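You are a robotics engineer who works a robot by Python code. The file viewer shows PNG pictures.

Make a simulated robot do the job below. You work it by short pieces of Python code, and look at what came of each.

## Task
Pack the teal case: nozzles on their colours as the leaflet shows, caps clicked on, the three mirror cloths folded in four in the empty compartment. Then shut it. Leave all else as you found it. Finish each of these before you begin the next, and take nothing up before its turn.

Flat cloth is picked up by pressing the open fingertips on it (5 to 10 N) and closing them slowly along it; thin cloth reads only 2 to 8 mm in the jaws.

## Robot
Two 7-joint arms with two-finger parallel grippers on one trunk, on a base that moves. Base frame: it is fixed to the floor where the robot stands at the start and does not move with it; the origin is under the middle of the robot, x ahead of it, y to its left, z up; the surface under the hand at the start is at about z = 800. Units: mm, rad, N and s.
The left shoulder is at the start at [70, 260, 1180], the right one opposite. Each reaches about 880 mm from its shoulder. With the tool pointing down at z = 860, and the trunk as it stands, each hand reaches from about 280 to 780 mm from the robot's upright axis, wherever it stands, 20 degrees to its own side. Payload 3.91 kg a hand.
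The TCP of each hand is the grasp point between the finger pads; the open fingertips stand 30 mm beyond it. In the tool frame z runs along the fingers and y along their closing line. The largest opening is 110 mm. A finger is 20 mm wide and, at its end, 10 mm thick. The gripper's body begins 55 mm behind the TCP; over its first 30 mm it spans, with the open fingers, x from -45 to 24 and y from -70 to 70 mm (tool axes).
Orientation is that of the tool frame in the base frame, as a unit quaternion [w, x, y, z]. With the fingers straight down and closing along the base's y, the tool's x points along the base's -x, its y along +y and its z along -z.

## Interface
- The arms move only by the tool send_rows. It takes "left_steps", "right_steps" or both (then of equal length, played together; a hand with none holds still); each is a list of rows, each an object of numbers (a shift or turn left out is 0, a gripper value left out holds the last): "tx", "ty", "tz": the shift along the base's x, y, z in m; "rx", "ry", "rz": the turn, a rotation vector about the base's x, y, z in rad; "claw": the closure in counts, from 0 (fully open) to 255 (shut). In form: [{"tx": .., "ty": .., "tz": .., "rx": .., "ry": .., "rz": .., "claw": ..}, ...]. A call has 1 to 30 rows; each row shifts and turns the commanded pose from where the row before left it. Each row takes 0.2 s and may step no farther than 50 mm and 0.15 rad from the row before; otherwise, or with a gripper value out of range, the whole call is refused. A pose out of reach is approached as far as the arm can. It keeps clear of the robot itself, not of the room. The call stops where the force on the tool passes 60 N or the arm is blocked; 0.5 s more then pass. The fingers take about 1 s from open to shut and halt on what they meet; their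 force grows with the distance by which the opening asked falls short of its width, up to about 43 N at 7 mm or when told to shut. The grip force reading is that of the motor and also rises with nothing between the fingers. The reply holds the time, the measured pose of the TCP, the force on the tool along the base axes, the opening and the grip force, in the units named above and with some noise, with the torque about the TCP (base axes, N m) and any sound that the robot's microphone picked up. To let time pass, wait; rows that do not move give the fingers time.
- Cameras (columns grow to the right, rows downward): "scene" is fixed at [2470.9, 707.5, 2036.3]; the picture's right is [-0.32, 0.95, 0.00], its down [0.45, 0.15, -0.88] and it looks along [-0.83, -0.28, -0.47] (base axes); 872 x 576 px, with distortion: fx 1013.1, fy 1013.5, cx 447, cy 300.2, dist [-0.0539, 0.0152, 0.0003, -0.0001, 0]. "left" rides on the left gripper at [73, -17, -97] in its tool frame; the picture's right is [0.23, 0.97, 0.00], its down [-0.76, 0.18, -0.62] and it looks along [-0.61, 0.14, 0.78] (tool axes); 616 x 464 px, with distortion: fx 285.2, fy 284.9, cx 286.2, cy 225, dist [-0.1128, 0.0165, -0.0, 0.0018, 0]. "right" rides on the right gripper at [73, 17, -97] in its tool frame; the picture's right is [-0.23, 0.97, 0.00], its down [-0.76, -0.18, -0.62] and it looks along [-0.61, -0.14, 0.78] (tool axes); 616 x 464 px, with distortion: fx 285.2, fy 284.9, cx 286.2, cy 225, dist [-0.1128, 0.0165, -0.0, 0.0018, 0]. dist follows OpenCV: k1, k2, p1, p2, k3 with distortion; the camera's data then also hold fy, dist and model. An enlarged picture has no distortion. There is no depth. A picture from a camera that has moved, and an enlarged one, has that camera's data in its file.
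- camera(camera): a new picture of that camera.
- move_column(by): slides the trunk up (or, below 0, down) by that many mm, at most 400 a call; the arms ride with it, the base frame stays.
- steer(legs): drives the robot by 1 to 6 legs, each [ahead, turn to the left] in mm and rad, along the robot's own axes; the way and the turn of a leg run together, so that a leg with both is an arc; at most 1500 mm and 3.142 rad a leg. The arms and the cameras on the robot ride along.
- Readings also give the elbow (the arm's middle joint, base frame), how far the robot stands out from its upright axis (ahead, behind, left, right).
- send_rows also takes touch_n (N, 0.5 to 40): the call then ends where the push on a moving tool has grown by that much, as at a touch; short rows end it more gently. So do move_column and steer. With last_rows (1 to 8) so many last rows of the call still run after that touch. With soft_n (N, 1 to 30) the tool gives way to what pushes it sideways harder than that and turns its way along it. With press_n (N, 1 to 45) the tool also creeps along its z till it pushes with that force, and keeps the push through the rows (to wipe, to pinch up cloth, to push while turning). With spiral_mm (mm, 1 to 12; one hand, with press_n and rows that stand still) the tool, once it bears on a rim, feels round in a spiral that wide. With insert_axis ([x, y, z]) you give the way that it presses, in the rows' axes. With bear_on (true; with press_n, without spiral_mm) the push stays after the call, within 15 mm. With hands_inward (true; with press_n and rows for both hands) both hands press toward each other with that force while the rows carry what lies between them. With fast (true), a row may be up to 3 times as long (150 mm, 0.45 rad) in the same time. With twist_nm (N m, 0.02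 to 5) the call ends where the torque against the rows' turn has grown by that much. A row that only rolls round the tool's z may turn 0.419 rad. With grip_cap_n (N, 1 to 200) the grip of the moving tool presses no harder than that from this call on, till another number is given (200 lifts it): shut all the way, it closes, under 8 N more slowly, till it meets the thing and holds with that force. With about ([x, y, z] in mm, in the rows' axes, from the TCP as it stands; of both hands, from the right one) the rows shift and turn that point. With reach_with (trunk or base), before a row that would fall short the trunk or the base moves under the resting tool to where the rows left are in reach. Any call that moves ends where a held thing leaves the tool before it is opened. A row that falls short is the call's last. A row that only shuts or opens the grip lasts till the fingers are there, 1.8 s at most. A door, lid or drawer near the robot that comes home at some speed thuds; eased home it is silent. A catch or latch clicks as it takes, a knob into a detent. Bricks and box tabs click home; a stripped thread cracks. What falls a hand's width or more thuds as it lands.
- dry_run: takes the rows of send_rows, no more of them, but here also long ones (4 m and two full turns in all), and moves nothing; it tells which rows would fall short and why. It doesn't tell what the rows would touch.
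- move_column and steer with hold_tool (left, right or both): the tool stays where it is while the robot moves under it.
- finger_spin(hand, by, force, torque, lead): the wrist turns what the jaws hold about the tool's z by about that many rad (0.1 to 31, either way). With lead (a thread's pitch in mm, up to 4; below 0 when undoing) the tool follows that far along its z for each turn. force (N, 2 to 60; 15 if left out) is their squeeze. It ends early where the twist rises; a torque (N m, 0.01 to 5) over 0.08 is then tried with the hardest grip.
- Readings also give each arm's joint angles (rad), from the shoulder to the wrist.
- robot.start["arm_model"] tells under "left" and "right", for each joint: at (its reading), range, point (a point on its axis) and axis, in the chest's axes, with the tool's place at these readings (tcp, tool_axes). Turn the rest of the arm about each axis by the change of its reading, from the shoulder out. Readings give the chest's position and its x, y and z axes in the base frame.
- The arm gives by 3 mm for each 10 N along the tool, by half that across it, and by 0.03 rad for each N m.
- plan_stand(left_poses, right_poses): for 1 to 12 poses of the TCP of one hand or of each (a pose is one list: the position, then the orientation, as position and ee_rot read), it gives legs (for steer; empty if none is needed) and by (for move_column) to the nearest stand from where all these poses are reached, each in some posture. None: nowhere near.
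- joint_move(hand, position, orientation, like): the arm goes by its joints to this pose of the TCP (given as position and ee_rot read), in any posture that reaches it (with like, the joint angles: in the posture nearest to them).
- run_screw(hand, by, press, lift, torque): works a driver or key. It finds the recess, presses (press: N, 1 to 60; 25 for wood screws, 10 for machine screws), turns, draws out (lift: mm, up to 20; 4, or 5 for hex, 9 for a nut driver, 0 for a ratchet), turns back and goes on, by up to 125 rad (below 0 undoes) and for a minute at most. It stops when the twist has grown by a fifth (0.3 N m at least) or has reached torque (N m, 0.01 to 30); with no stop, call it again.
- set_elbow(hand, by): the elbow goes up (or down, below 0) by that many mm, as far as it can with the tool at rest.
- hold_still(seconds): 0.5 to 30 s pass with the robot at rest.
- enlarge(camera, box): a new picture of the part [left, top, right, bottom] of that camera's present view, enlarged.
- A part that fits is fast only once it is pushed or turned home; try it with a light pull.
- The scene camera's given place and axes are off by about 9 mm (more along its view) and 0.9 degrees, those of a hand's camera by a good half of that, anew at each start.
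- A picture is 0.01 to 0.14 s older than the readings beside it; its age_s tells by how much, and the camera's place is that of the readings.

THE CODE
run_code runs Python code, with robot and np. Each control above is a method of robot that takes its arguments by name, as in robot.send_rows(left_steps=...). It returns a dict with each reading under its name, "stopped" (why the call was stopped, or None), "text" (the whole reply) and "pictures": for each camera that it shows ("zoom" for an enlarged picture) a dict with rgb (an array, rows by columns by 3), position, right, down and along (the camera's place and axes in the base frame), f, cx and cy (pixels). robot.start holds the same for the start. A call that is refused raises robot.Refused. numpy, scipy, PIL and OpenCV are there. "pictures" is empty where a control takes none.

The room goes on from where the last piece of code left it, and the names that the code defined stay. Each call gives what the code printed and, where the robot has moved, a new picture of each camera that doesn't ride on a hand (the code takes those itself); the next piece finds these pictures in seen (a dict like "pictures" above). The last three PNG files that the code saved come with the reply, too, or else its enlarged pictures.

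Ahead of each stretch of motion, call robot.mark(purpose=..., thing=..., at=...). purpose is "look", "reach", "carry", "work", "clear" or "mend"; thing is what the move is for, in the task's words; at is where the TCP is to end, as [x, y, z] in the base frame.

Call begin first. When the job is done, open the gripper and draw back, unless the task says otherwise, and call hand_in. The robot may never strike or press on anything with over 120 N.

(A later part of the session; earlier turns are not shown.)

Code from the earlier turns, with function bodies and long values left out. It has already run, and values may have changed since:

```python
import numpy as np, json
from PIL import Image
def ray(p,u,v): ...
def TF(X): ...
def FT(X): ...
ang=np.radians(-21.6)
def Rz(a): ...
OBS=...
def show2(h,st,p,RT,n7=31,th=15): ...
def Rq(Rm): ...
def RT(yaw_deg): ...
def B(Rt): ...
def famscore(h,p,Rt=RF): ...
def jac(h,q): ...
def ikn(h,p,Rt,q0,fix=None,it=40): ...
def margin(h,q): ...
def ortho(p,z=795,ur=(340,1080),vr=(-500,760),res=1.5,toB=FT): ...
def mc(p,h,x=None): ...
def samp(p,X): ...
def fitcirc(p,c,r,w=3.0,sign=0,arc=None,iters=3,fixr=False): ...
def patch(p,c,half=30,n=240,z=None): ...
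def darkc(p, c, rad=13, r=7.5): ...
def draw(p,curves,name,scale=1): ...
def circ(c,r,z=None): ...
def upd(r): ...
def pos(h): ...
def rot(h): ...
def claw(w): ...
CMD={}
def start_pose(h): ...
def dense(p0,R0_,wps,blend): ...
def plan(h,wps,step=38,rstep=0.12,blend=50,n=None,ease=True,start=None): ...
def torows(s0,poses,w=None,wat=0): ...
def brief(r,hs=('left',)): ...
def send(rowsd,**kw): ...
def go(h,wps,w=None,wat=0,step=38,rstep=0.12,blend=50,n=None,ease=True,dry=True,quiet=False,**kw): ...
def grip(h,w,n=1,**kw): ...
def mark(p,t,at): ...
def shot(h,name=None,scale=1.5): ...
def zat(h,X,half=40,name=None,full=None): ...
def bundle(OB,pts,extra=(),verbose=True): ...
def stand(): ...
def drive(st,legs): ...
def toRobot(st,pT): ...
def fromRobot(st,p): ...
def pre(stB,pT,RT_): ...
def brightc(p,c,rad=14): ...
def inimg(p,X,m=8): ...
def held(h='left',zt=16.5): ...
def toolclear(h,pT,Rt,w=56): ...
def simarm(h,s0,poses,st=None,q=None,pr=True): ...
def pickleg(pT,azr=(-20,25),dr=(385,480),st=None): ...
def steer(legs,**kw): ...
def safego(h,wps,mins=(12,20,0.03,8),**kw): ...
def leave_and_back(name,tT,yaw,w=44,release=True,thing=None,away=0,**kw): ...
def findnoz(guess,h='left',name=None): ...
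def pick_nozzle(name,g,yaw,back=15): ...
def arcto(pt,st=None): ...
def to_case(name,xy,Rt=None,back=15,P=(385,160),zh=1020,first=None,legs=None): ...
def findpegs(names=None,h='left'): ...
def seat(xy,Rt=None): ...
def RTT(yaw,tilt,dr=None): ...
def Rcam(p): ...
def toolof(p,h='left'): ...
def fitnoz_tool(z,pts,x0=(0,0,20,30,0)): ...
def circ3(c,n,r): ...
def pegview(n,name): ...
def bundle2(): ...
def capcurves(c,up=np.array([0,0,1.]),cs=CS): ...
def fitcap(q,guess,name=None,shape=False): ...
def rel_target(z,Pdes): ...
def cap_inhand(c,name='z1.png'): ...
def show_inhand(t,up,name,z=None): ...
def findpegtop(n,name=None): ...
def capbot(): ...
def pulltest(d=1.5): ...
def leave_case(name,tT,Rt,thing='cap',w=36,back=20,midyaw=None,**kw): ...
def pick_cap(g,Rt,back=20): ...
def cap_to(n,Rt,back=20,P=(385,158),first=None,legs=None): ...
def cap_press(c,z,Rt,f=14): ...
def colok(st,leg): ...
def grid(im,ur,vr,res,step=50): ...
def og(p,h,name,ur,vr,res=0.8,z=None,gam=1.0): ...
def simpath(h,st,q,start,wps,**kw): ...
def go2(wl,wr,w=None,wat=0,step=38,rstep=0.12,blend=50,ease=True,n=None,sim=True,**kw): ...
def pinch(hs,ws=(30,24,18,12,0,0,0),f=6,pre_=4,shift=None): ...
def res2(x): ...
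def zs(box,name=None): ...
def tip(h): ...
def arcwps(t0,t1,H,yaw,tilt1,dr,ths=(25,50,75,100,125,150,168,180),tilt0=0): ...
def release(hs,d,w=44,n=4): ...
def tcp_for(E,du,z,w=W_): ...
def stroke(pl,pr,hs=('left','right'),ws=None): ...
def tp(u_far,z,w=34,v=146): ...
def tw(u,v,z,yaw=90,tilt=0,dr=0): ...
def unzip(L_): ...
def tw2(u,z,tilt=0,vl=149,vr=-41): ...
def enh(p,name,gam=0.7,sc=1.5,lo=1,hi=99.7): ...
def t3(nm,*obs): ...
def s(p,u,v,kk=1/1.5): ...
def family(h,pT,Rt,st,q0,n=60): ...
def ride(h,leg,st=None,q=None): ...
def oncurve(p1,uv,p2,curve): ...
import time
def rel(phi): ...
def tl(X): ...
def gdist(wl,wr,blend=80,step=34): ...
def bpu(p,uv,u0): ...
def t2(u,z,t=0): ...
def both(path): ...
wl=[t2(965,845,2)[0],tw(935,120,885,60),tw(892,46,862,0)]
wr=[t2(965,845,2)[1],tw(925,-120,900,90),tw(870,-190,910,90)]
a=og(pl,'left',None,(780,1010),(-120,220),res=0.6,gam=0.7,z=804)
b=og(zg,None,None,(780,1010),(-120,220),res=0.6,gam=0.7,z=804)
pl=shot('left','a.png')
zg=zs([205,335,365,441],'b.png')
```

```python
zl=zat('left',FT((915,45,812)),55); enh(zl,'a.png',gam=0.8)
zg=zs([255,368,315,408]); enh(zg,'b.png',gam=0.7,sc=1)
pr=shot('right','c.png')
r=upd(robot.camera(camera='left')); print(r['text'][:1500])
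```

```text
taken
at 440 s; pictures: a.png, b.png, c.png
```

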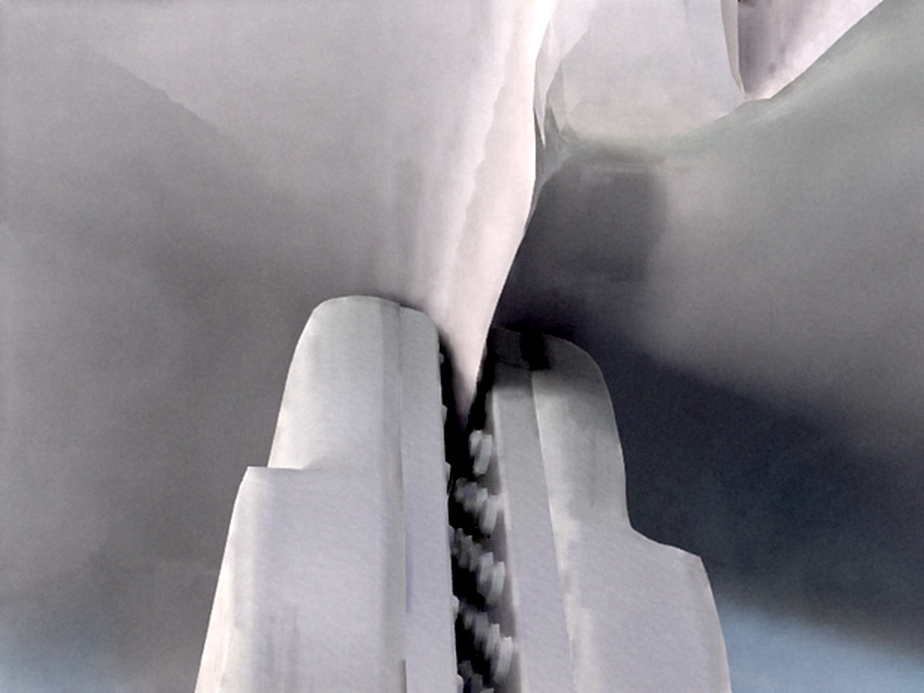

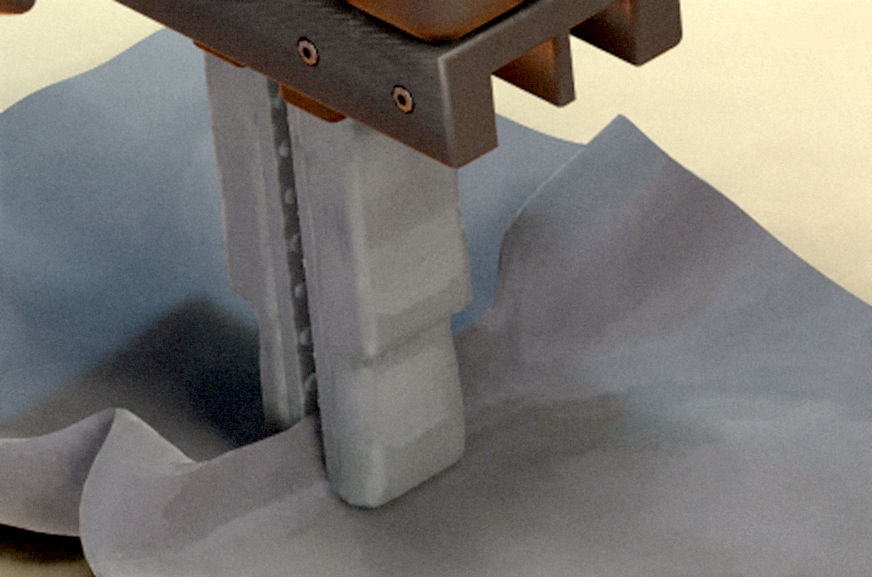

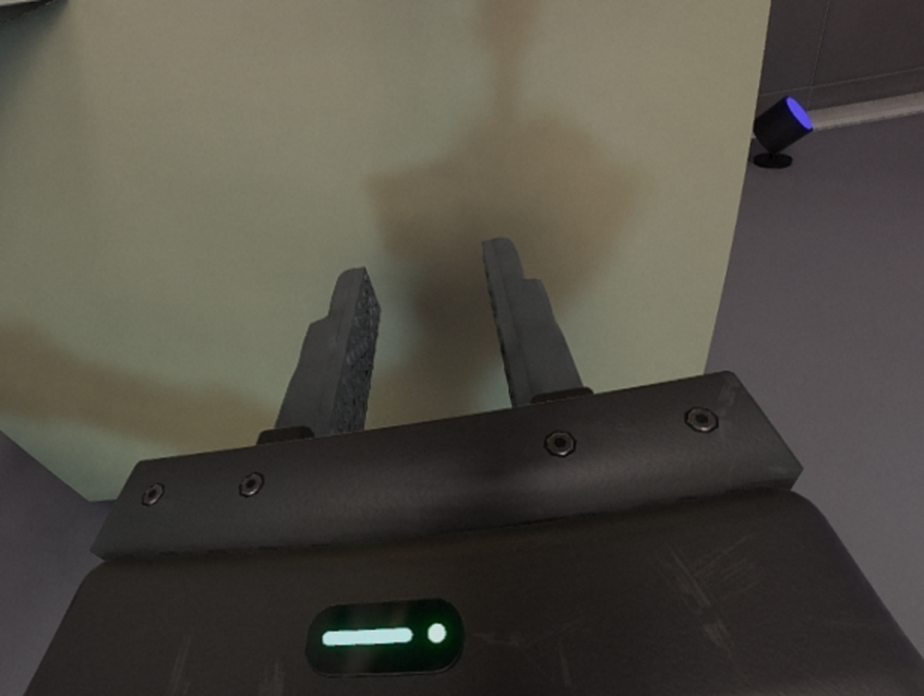

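```python
CMD.clear()
mark('carry','grey mirror cloth',tw(961,385,838,90,20)[0])
go('left',[tw(902,45,848,1.5)],w=0,step=16)
pl=shot('left','a.png'); zg=zs([225,345,345,424]); enh(zg,'b.png',gam=0.7,sc=1)
```

```text
left T [901.5  46.1 875.2] F [0.2, -0.1, -0.2] w 2.5 g 7.1 q [1.525, -0.218, -2.087, 1.159, -1.087, 0.155, 0.007] elT [ 838.2  249.  1245. ]
  t 441.3 chest [418.2, -3.9, 1276.3] stopped: None ["left joints allow a turn about the tool's z of: [3.316, -3.142]"]
at 441 s; pictures: scene, a.png, b.png
```

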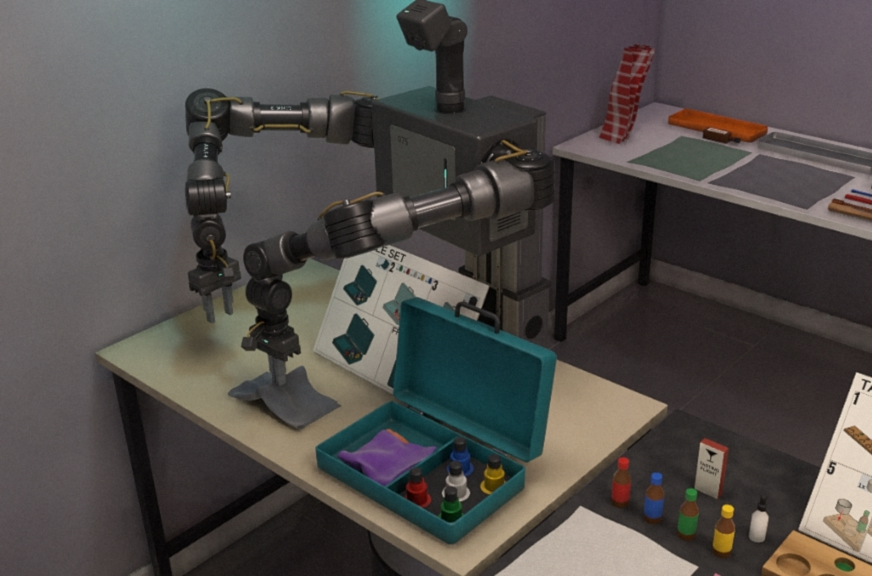

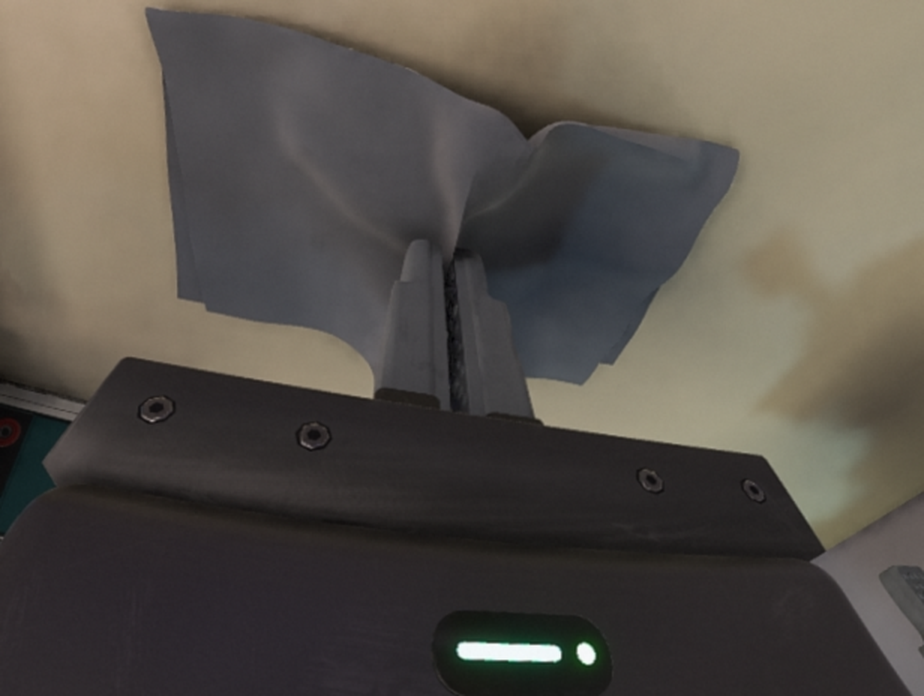

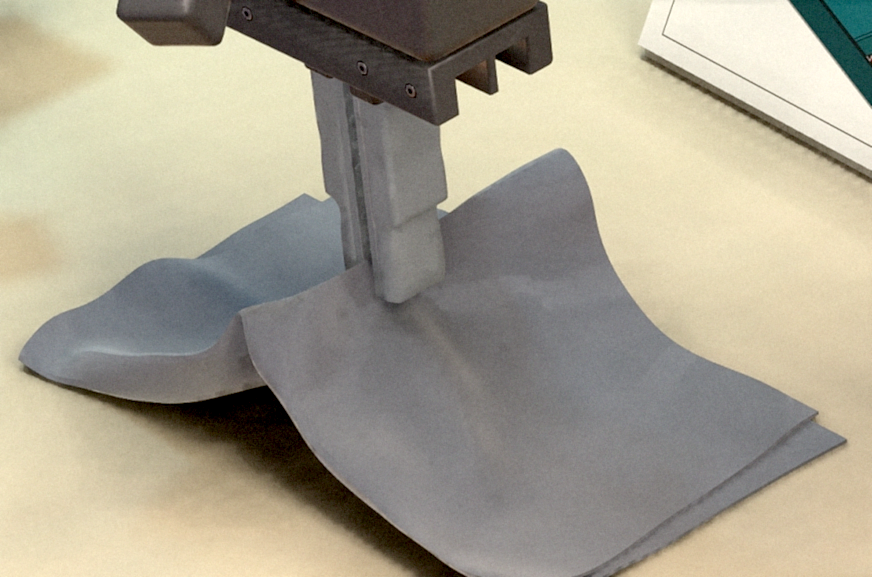

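```python
mark('mend','grey mirror cloth',tw(900,45,803,1.5)[0])
go('left',[tw(901,45,805,1.5)],step=16)
r=upd(robot.send_rows(left_steps=[dict(claw=claw(w)) for w in (16,32,48,64)],press_n=3)); CMD.clear(); brief(r,('left',))
pl=shot('left','a.png'); zg=zs([215,345,365,444]); enh(zg,'b.png',gam=0.7,sc=1)
```

```text
left T [901.5  44.7 834.8] F [0.0, -0.3, 0.2] w 2.5 g 7.3 q [1.443, -0.244, -2.138, 1.063, -1.038, 0.138, -0.045] elT [ 829.8  240.3 1214. ]
  t 442.6 chest [418.3, -3.9, 1276.3] stopped: None ["left joints allow a turn about the tool's z of: [3.142, -3.316]"]
left T [901.1  44.8 832.4] F [0.4, -1.2, 2.1] w 64.1 g 0.1 q [1.438, -0.246, -2.14, 1.058, -1.035, 0.136, -0.049] elT [ 829.8  240.3 1212. ]
  t 449.0 chest [418.0, -3.9, 1276.4] stopped: None ["left joints allow a turn about the tool's z of: [3.142, -3.491]"]
at 449 s; pictures: scene, a.png, b.png
```

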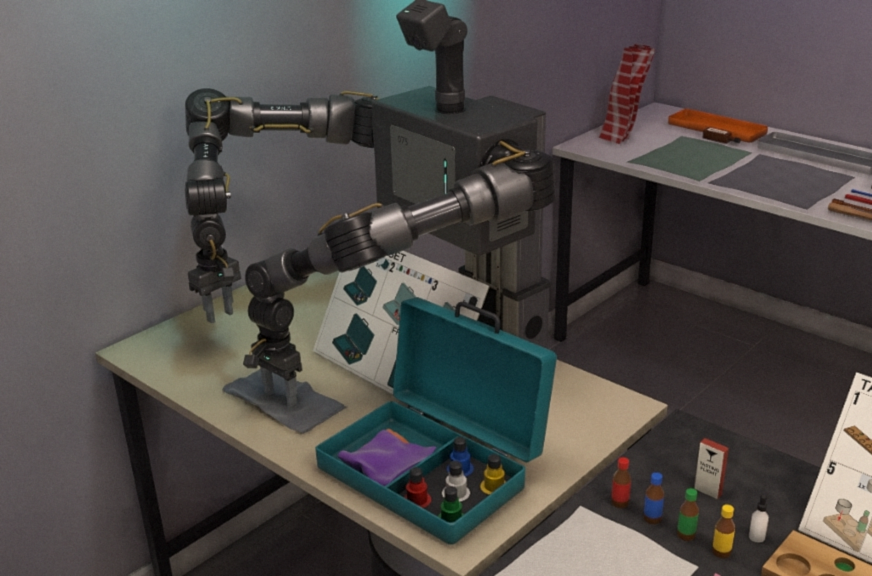

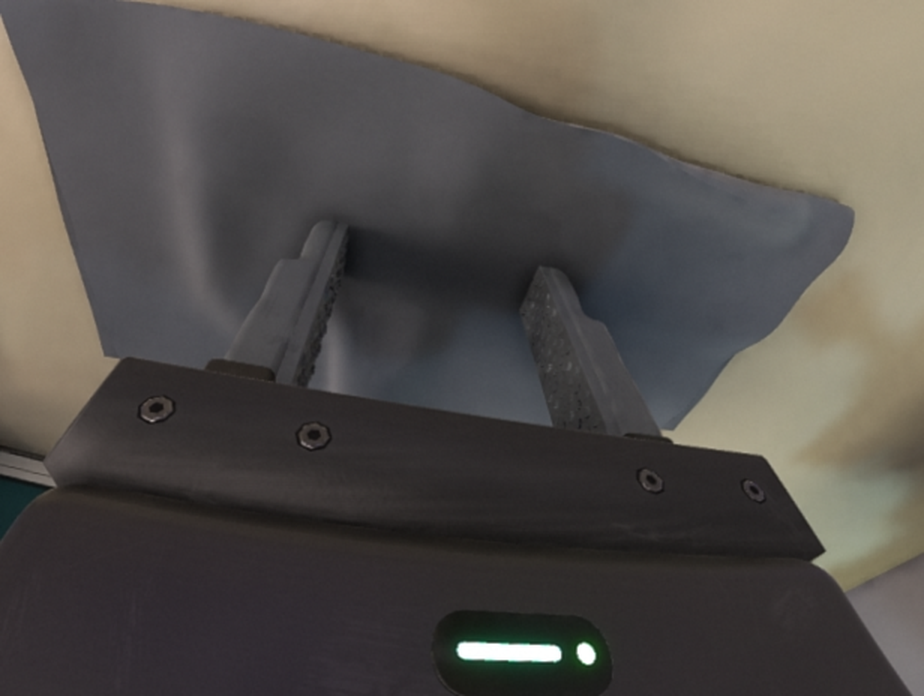

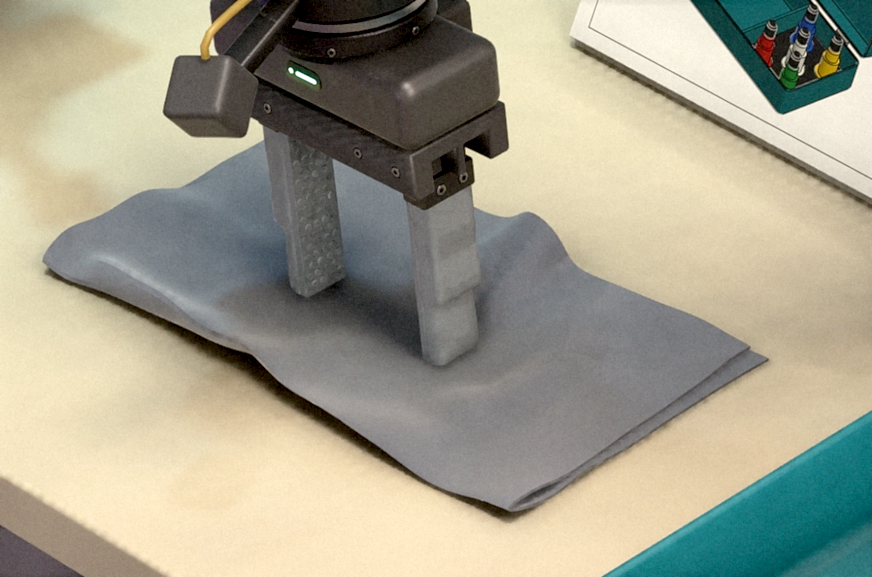

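```python
pinch(('left',),ws=(55,46,38,30,22,14,0,0),f=9,pre_=3)
pl=shot('left','a.png'); zg=zs([215,345,365,444]); enh(zg,'b.png',gam=0.7,sc=1)
```

```text
left T [901.6  44.  832.1] F [0.0, -1.1, 8.9] w 3.6 g 8.7 q [1.433, -0.251, -2.14, 1.042, -1.04, 0.14, -0.054] elT [ 828.3  238.7 1211. ]
  t 457.8 chest [417.4, -3.5, 1276.5] stopped: None ["left joints allow a turn about the tool's z of: [3.142, -3.491]"]
at 458 s; pictures: scene, a.png, b.png
```

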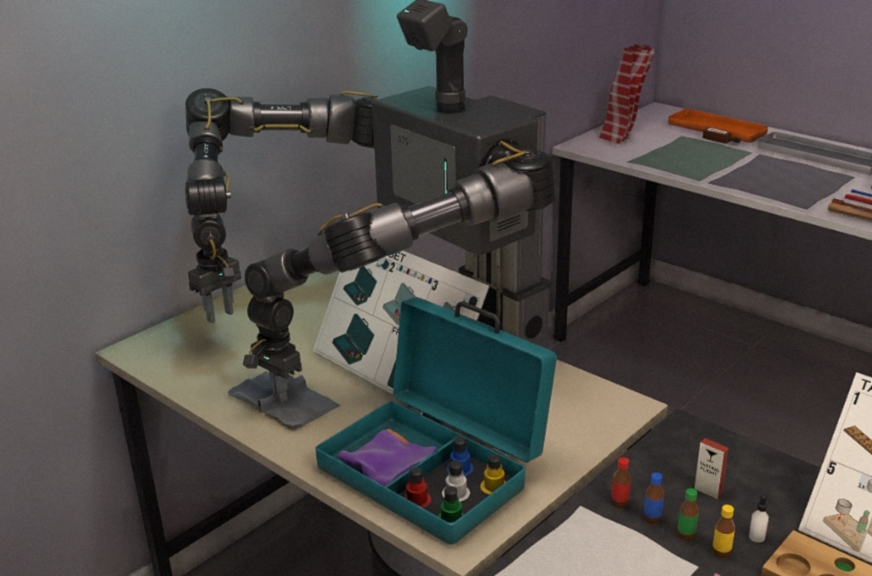

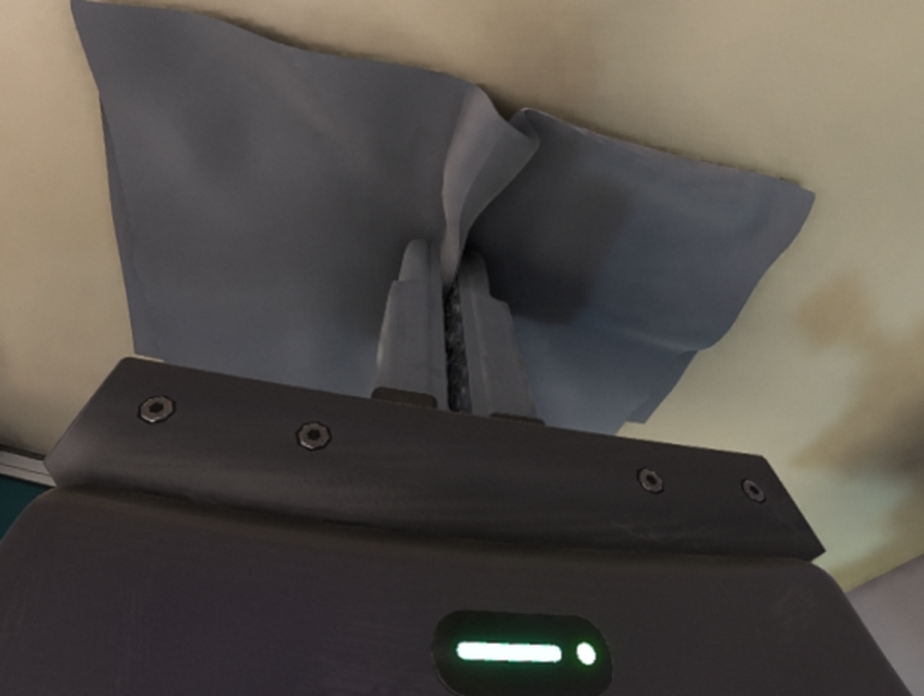

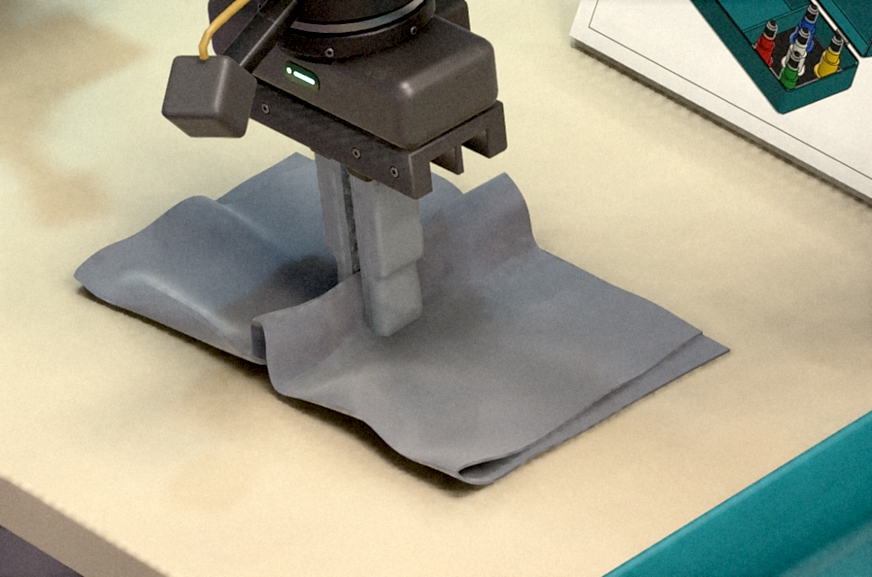

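```python
CMD.clear()
mark('carry','grey mirror cloth',tw(955,385,838,90,20)[0])
go('left',[tw(901.5,45,868,1.5)],w=0,step=18)
pl=shot('left','a.png'); zg=zs([215,335,365,434]); enh(zg,'b.png',gam=0.7,sc=1)
```

```text
left T [902.   45.8 895. ] F [0.2, -0.5, -0.2] w 3.2 g 8.4 q [1.553, -0.199, -2.044, 1.192, -1.122, 0.155, 0.005] elT [ 841.4  254.6 1256. ]
  t 459.2 chest [418.2, -4.0, 1276.4] stopped: None ["left joints allow a turn about the tool's z of: [3.316, -3.142]"]
at 459 s; pictures: scene, a.png, b.png
```

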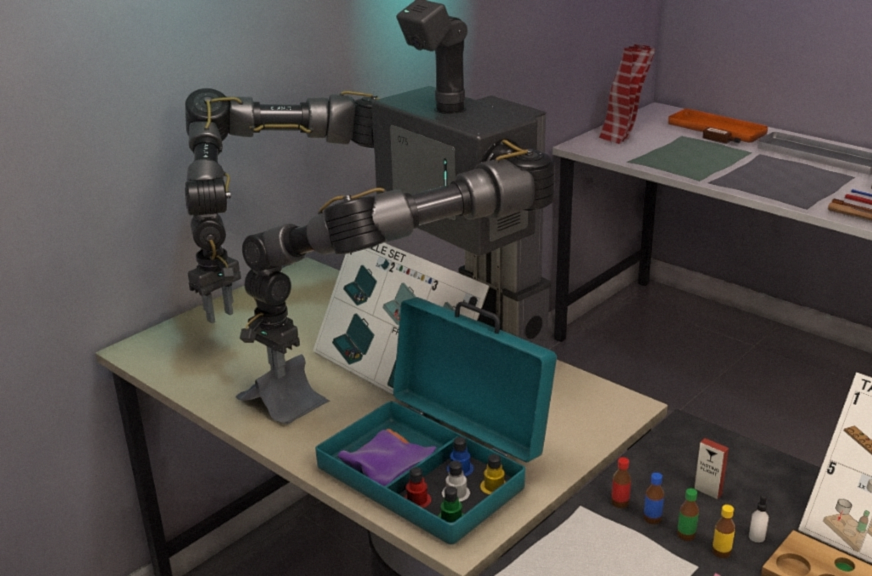

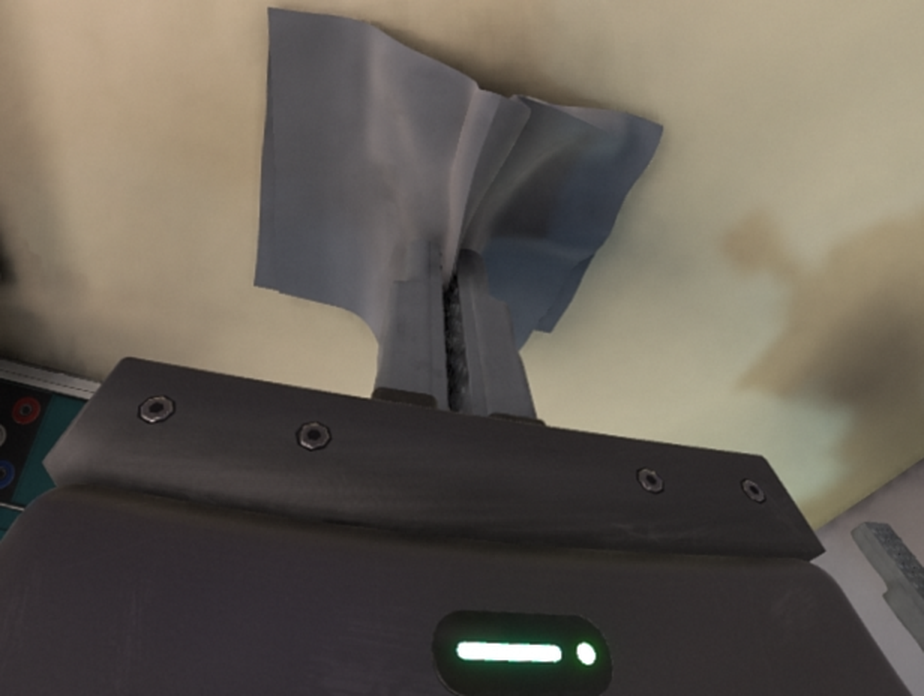

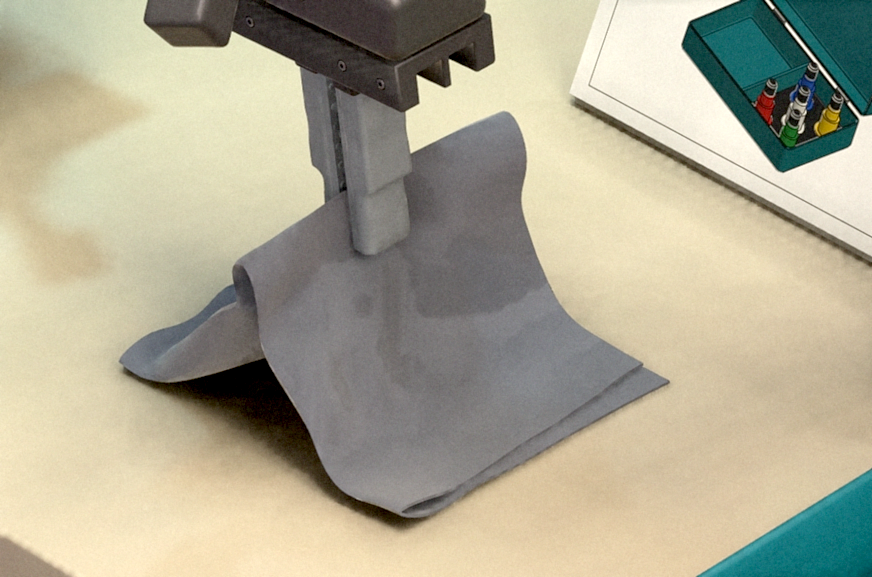

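```python
safego('left',[tw(902,50,950,3),tw(895,190,992,45),tw(872,330,992,82),tw(856,386,968,90)],step=28,rstep=0.1,blend=50)
time.sleep(1)
pl=shot('left','a.png'); zg=zs([310,370,480,482]); enh(zg,'b.png',gam=0.7,sc=1)
```

```text
sim arm,trunk,joint,tool [109.33, 162.04, 0.14, 18.7] q [1.78, 0.77, -1.93, 2.16, -1.31, 0.0, 1.49]
left T [855.4 386.2 997.2] F [0.2, -0.3, -0.1] w 3.2 g 8.2 q [1.852, 0.744, -2.056, 2.166, -1.22, 0.016, 1.491] elT [ 807.1  599.2 1346. ]
  t 464.0 chest [418.4, -3.8, 1276.9] stopped: None ["left joints allow a turn about the tool's z of: [4.538, -1.396]"]
at 465 s; pictures: scene, a.png, b.png
```

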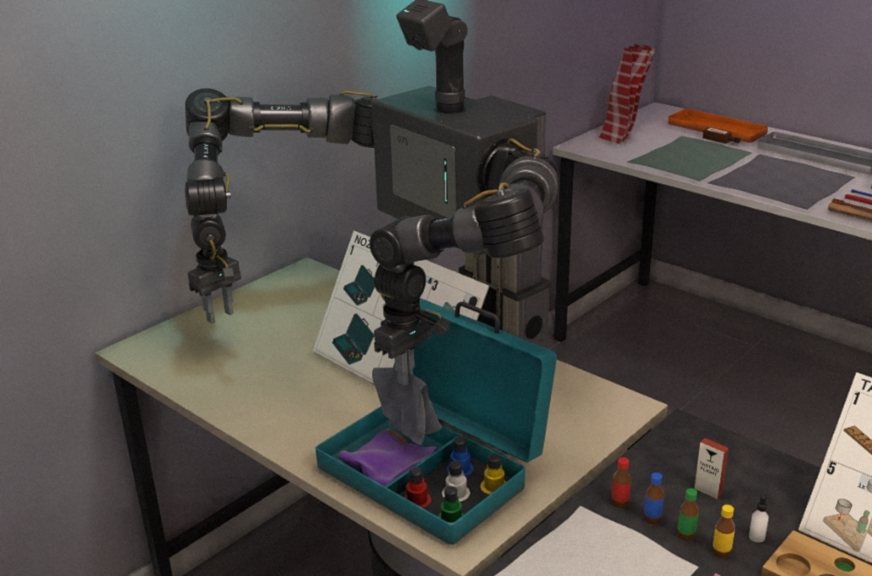

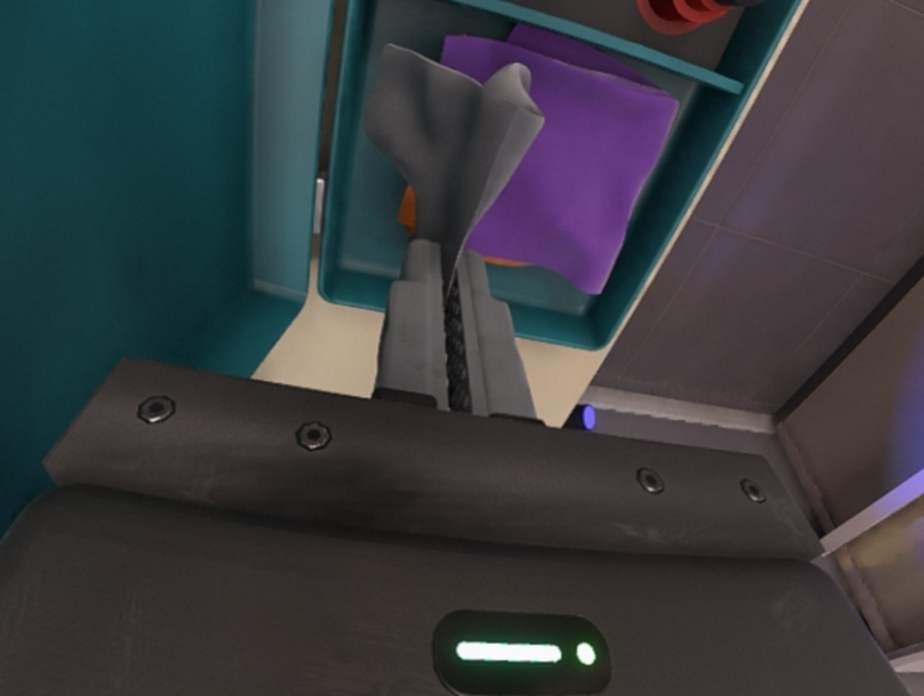

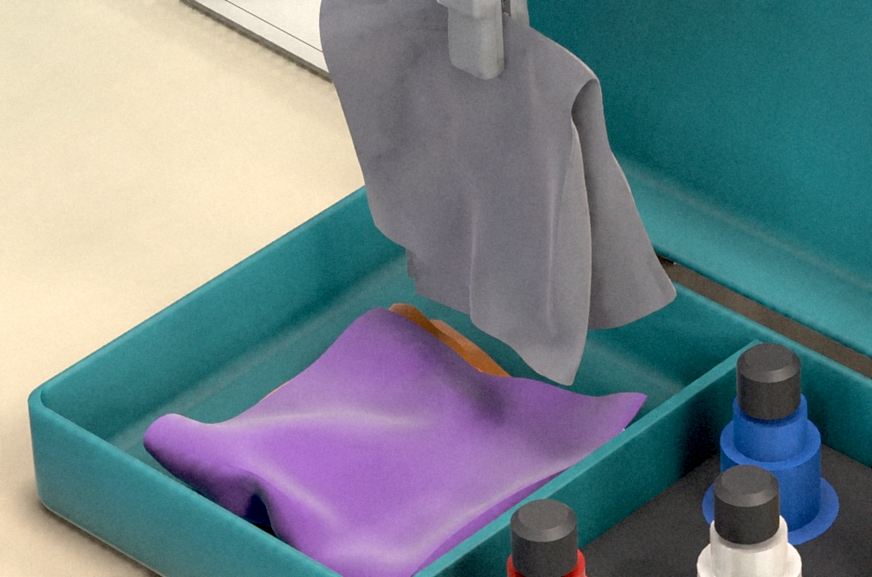

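```python
GL=mc(pl,'left')
t3('front leaf corner',s(GL,520,65),(zg,570,385)); t3('back leaf corner',s(GL,388,45),(zg,675,298)); t3('ridge end',s(GL,542,115),(zg,594,78))
t3('purple corner',s(GL,445,37),(zg,645,394)); t3('purple far',s(GL,598,292),(zg,150,425))
for uv in ((375,225),(408,280),(470,315)): print(bpu(zg,uv,856))
```

```text
front leaf corner [883.  447.3 861. ] [0.1, 0.1]
back leaf corner [818.7 442.1 863.8] [1.1, 1.1]
ridge end [864.6 444.  989.4] [2.4, 2.4]
purple corner [845.3 450.4 837. ] [0.4, 0.4]
purple far [988.4 326.9 843.9] [0.8, 0.8]
[856. 317. 862.]
[856. 334. 844.]
[856. 368. 842.]
at 465 s; pictures: none, as the robot has not moved
```

```python
VC=385
safego('left',[tw(852,VC,950,90,17),tw(884,VC,935,90,20),tw(912,VC,906,90,20),tw(940,VC,867,90,20),tw(958,VC,840,90,20)],step=18,rstep=0.08,blend=16)
pl=shot('left','a.png'); zg=zs([310,390,470,496]); enh(zg,'b.png',gam=0.7,sc=1)
```

```text
sim arm,trunk,joint,tool [89.53, 211.74, 0.22, 23.08] q [1.54, 0.37, -2.26, 1.09, -1.15, 0.55, 0.85]
left T [967.8 384.9 867.2] F [0.2, -0.1, 0.4] w 3.2 g 8.4 q [1.538, 0.363, -2.257, 1.082, -1.161, 0.553, 0.846] elT [ 863.5  467.7 1245. ]
  t 468.2 chest [418.4, -3.9, 1276.6] stopped: None ["left joints allow a turn about the tool's z of: [4.014, -2.269]"]
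at 468 s; pictures: scene, a.png, b.png
```

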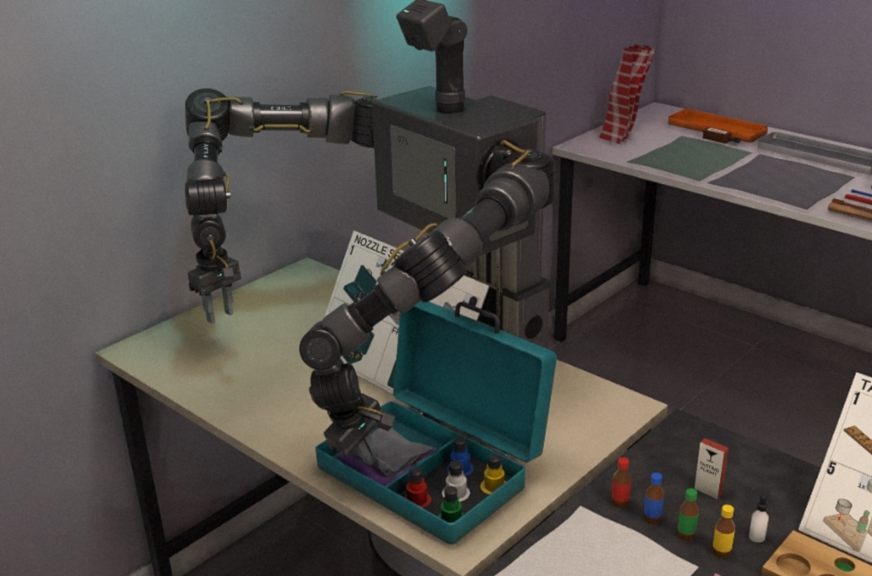

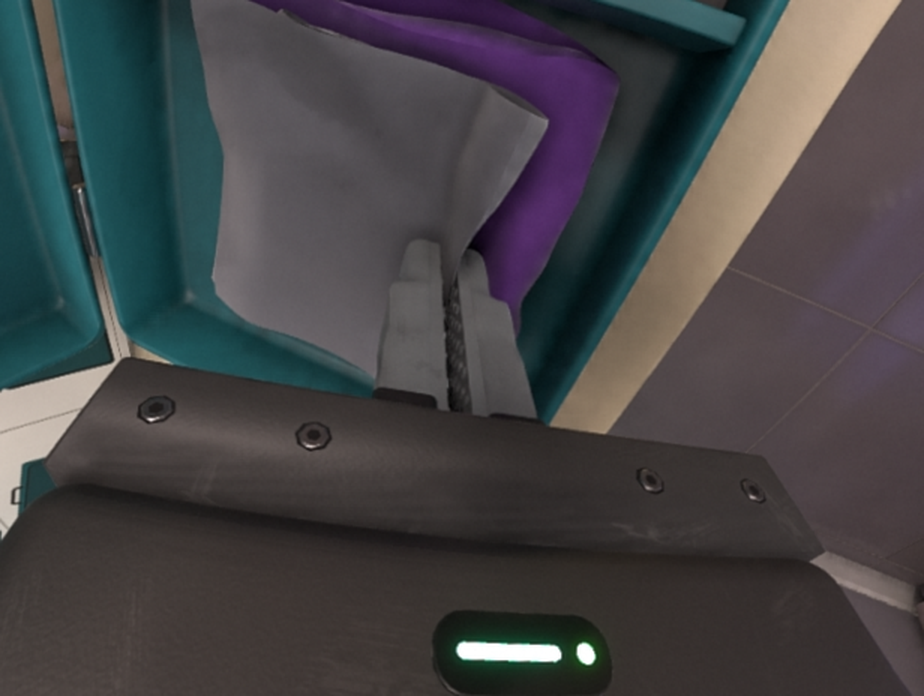

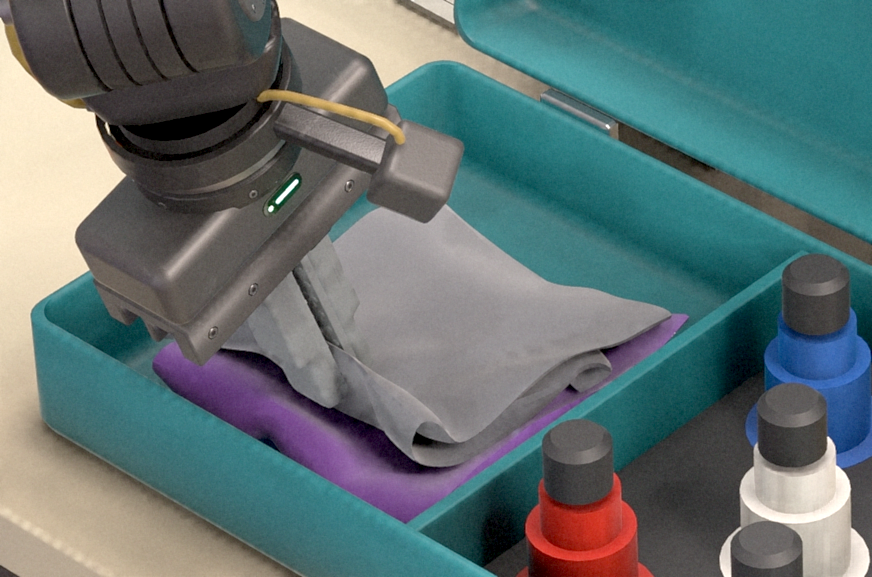

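```python
mark('clear','grey mirror cloth',tw(925,400,935,90,0)[0])
go('left',[tw(972,VC,837,90,9)],w=20,n=4,ease=False)
go('left',[tw(982,VC,836,90,3),tw(980,VC,875,90,2),tw(930,398,935,90,0)],blend=12,step=26)
pl=shot('left','a.png'); zg=zs([330,410,450,489]); enh(zg,'b.png',gam=0.7,sc=1)
og(pl,'left','c.png',(790,1020),(280,490),res=0.35,z=838,gam=0.8);
```

```text
left T [976.2 385.8 866.1] F [-0.1, -0.5, 0.1] w 20.5 g 0.1 q [1.543, 0.483, -2.136, 1.297, -1.098, 0.25, 0.956] elT [ 853.2  509.9 1250. ]
  t 469.6 chest [418.1, -3.6, 1276.5] stopped: None ["left joints allow a turn about the tool's z of: [4.189, -2.094]"]
left T [929.3 398.2 964.3] F [0.3, -0.7, 0.1] w 20.5 g 0.1 q [1.758, 0.703, -2.063, 1.831, -1.178, 0.042, 1.218] elT [ 819.9  586.  1320. ]
  t 471.5 chest [418.4, -3.6, 1277.3] stopped: None ["left joints allow a turn about the tool's z of: [4.189, -1.745]"]
at 471 s; pictures: scene, a.png, b.png, c.png
```

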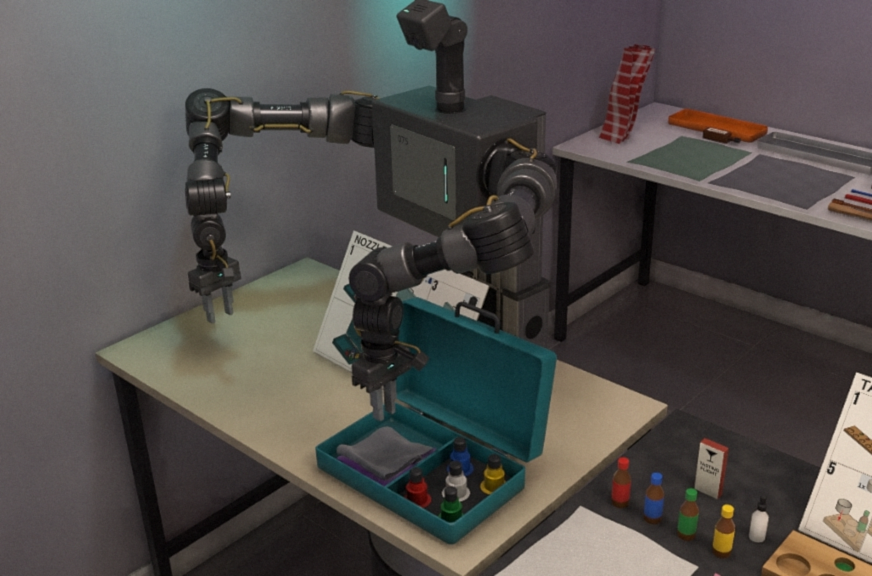

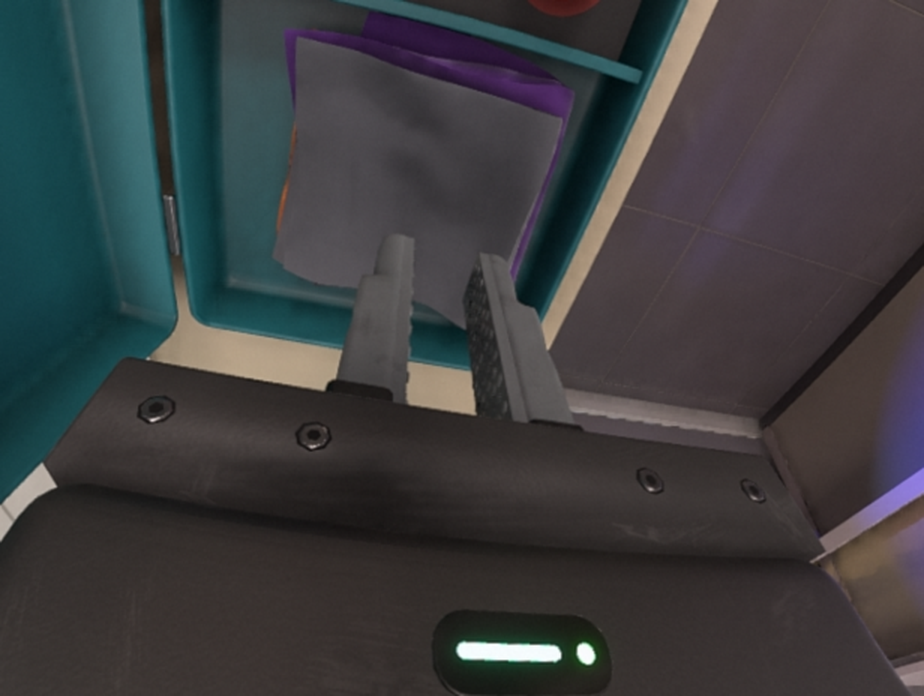

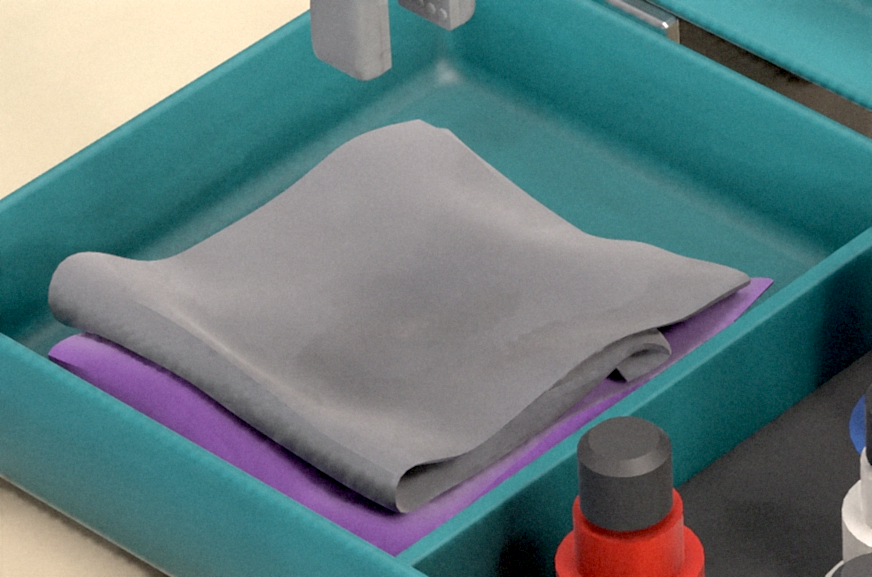

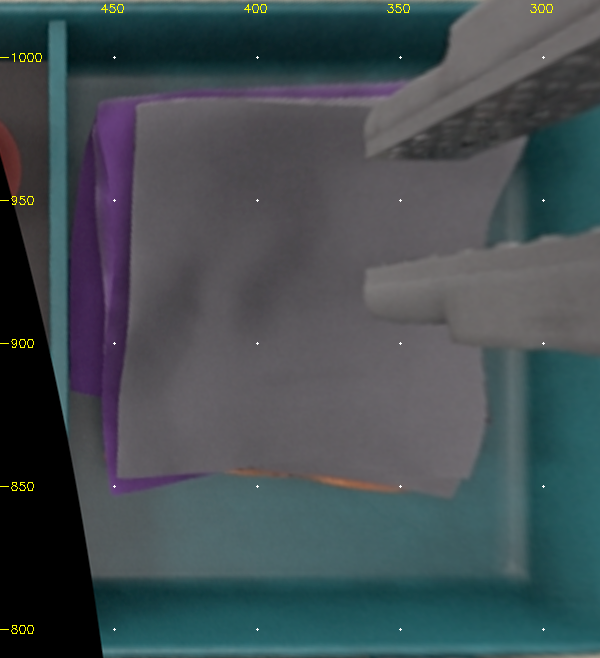

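```python
zh=zs([440,290,520,343]); enh(zh,'a.png',gam=0.7,sc=1)
zc=zs([300,290,690,548]); enh(zc,'b.png',gam=0.8,sc=1)
zk=zat('left',FT((797,345,853)),45,None,pl); enh(zk,'c.png',gam=0.7)
```

```text
at 471 s; pictures: a.png, b.png, c.png
```

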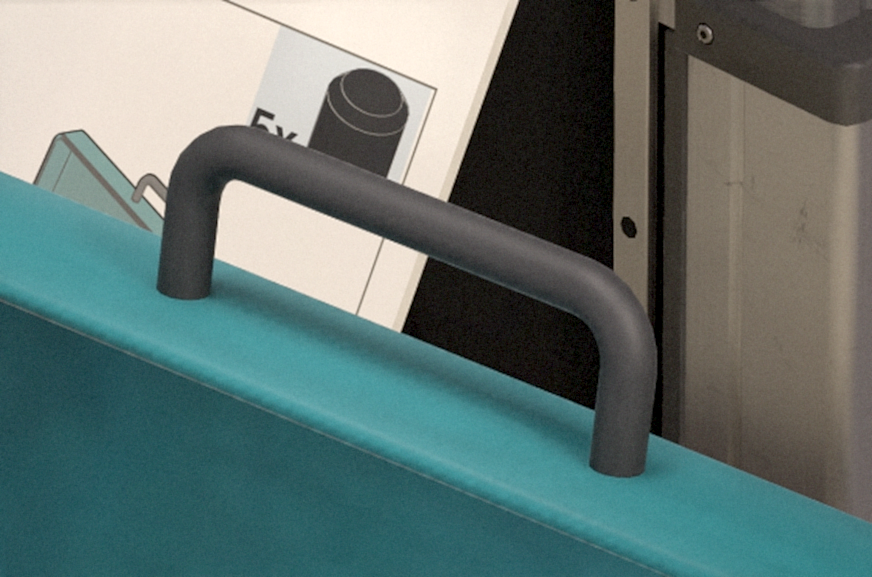

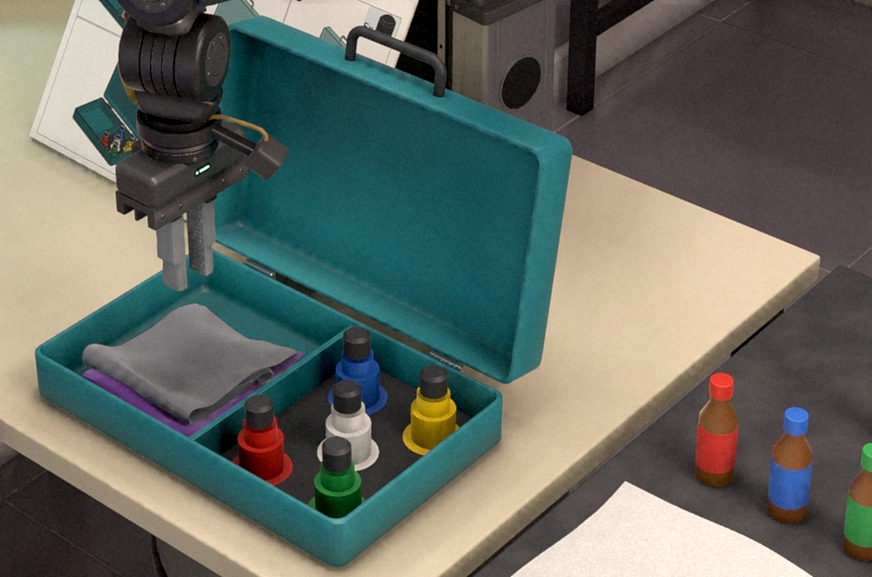

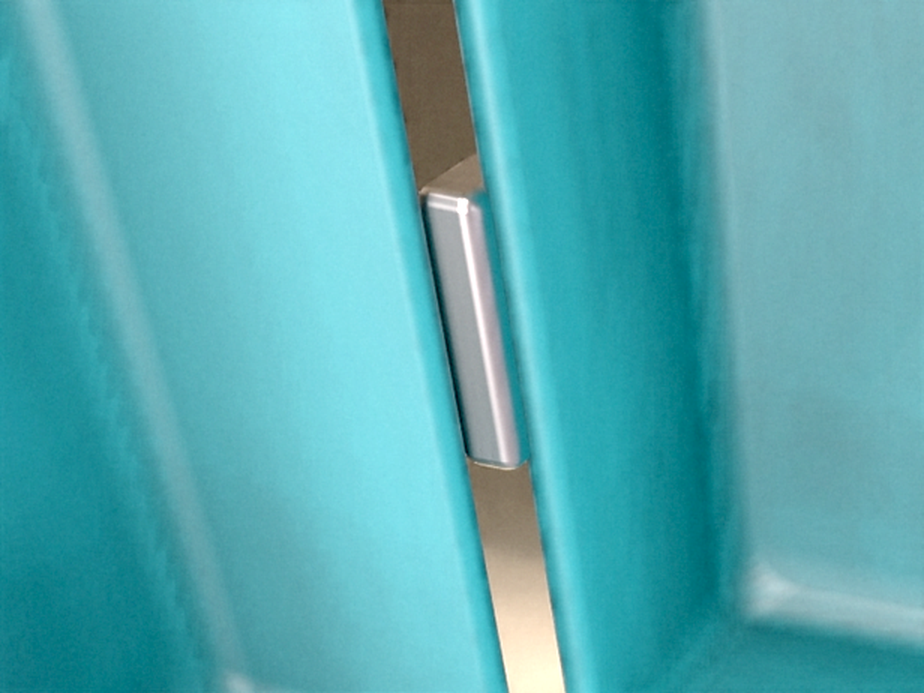

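```python
def bpv_(p,uv,v0):
    o,d=ray(p,*uv); o=TF(o); d=Rz(-ang)@d; return (o+d*(v0-o[1])/d[1]).round(1)
for u0 in (738,744,750):
    print(u0,[bpu(zh,uv,u0) for uv in ((185,289),(617,465),(250,153),(590,283))])
print('mm/px',np.linalg.norm(TF(zh['position'])-[744,463,1100])/zh['f'])
H=np.array([793,851.]); BAR=np.array([741,1102.]); r_=np.linalg.norm(BAR-H); a0=np.degrees(np.arctan2(*(BAR-H)[::-1])); print(r_,a0)
def arcw(a,t,dep=16,v=463):
    b=H+r_*np.array([np.cos(np.radians(a)),np.sin(np.radians(a))]); Rt=RTT(90,t,0); return tw(*(np.array([b[0],v,b[1]])+dep*Rt[:,2]),90,t,0)
OBS0=dict(OBS)
for t0 in (15,25,35):
    wps=[tw(890,430,1080,90,t0*0.7),tw(815,463,1160,90,t0),arcw(a0,t0,-40),arcw(a0,t0)]
    s0,ps=plan('left',wps,blend=40); print(t0,end=' '); q=simarm('left',s0,ps)
    print(robot.dry_run(left_steps=torows(s0,ps))['text'][:300])
    if q is not None:
        W=[arcw(a,np.interp(a,[4,a0],[8,t0])) for a in np.linspace(a0,4.5,20)]
        s1,ps=plan('left',W[1:],blend=5,start=W[0]); print('   arc',end=' '); simarm('left',s1,ps,q=q)
```

```text
738 [array([ 738.,  417., 1074.]), array([ 738.,  516., 1074.]), array([ 738.,  433., 1107.]), array([ 738.,  510., 1108.])]
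744 [array([ 744.,  422., 1078.]), array([ 744.,  521., 1078.]), array([ 744.,  438., 1111.]), array([ 744.,  515., 1112.])]
750 [array([ 750.,  428., 1082.]), array([ 750.,  526., 1083.]), array([ 750.,  443., 1115.]), array([ 750.,  520., 1116.])]
mm/px 0.17557761438712552
256.3298656028985 101.70446488830636
15 sim arm,trunk,joint,tool [150.68, 228.71, 0.08, 7.7] q [2.44, 0.94, -2.35, 2.43, -1.22, 0.54, 1.47]
every row is in reach
   arc sim arm,trunk,joint,tool [96.68, 215.77, 0.14, -6.62] q [1.58, 0.4, -2.41, 0.87, -0.99, 0.6, 0.72]
25 sim arm,trunk,joint,tool [150.48, 220.0, 0.07, 1.56] q [2.38, 0.87, -2.4, 2.3, -1.22, 0.69, 1.36]
every row is in reach
   arc sim arm,trunk,joint,tool [95.84, 215.67, 0.15, -1.72] q [1.57, 0.4, -2.4, 0.86, -1.0, 0.6, 0.71]
35 sim arm,trunk,joint,tool [150.2, 213.53, -0.1, -4.38] q [2.28, 0.82, -2.39, 2.18, -1.29, 0.83, 1.24]
every row is in reach
   arc sim arm,trunk,joint,tool [93.95, 215.53, 0.1, 1.42] q [1.56, 0.4, -2.38, 0.85, -1.03, 0.59, 0.68]
at 471 s; pictures: scene
```

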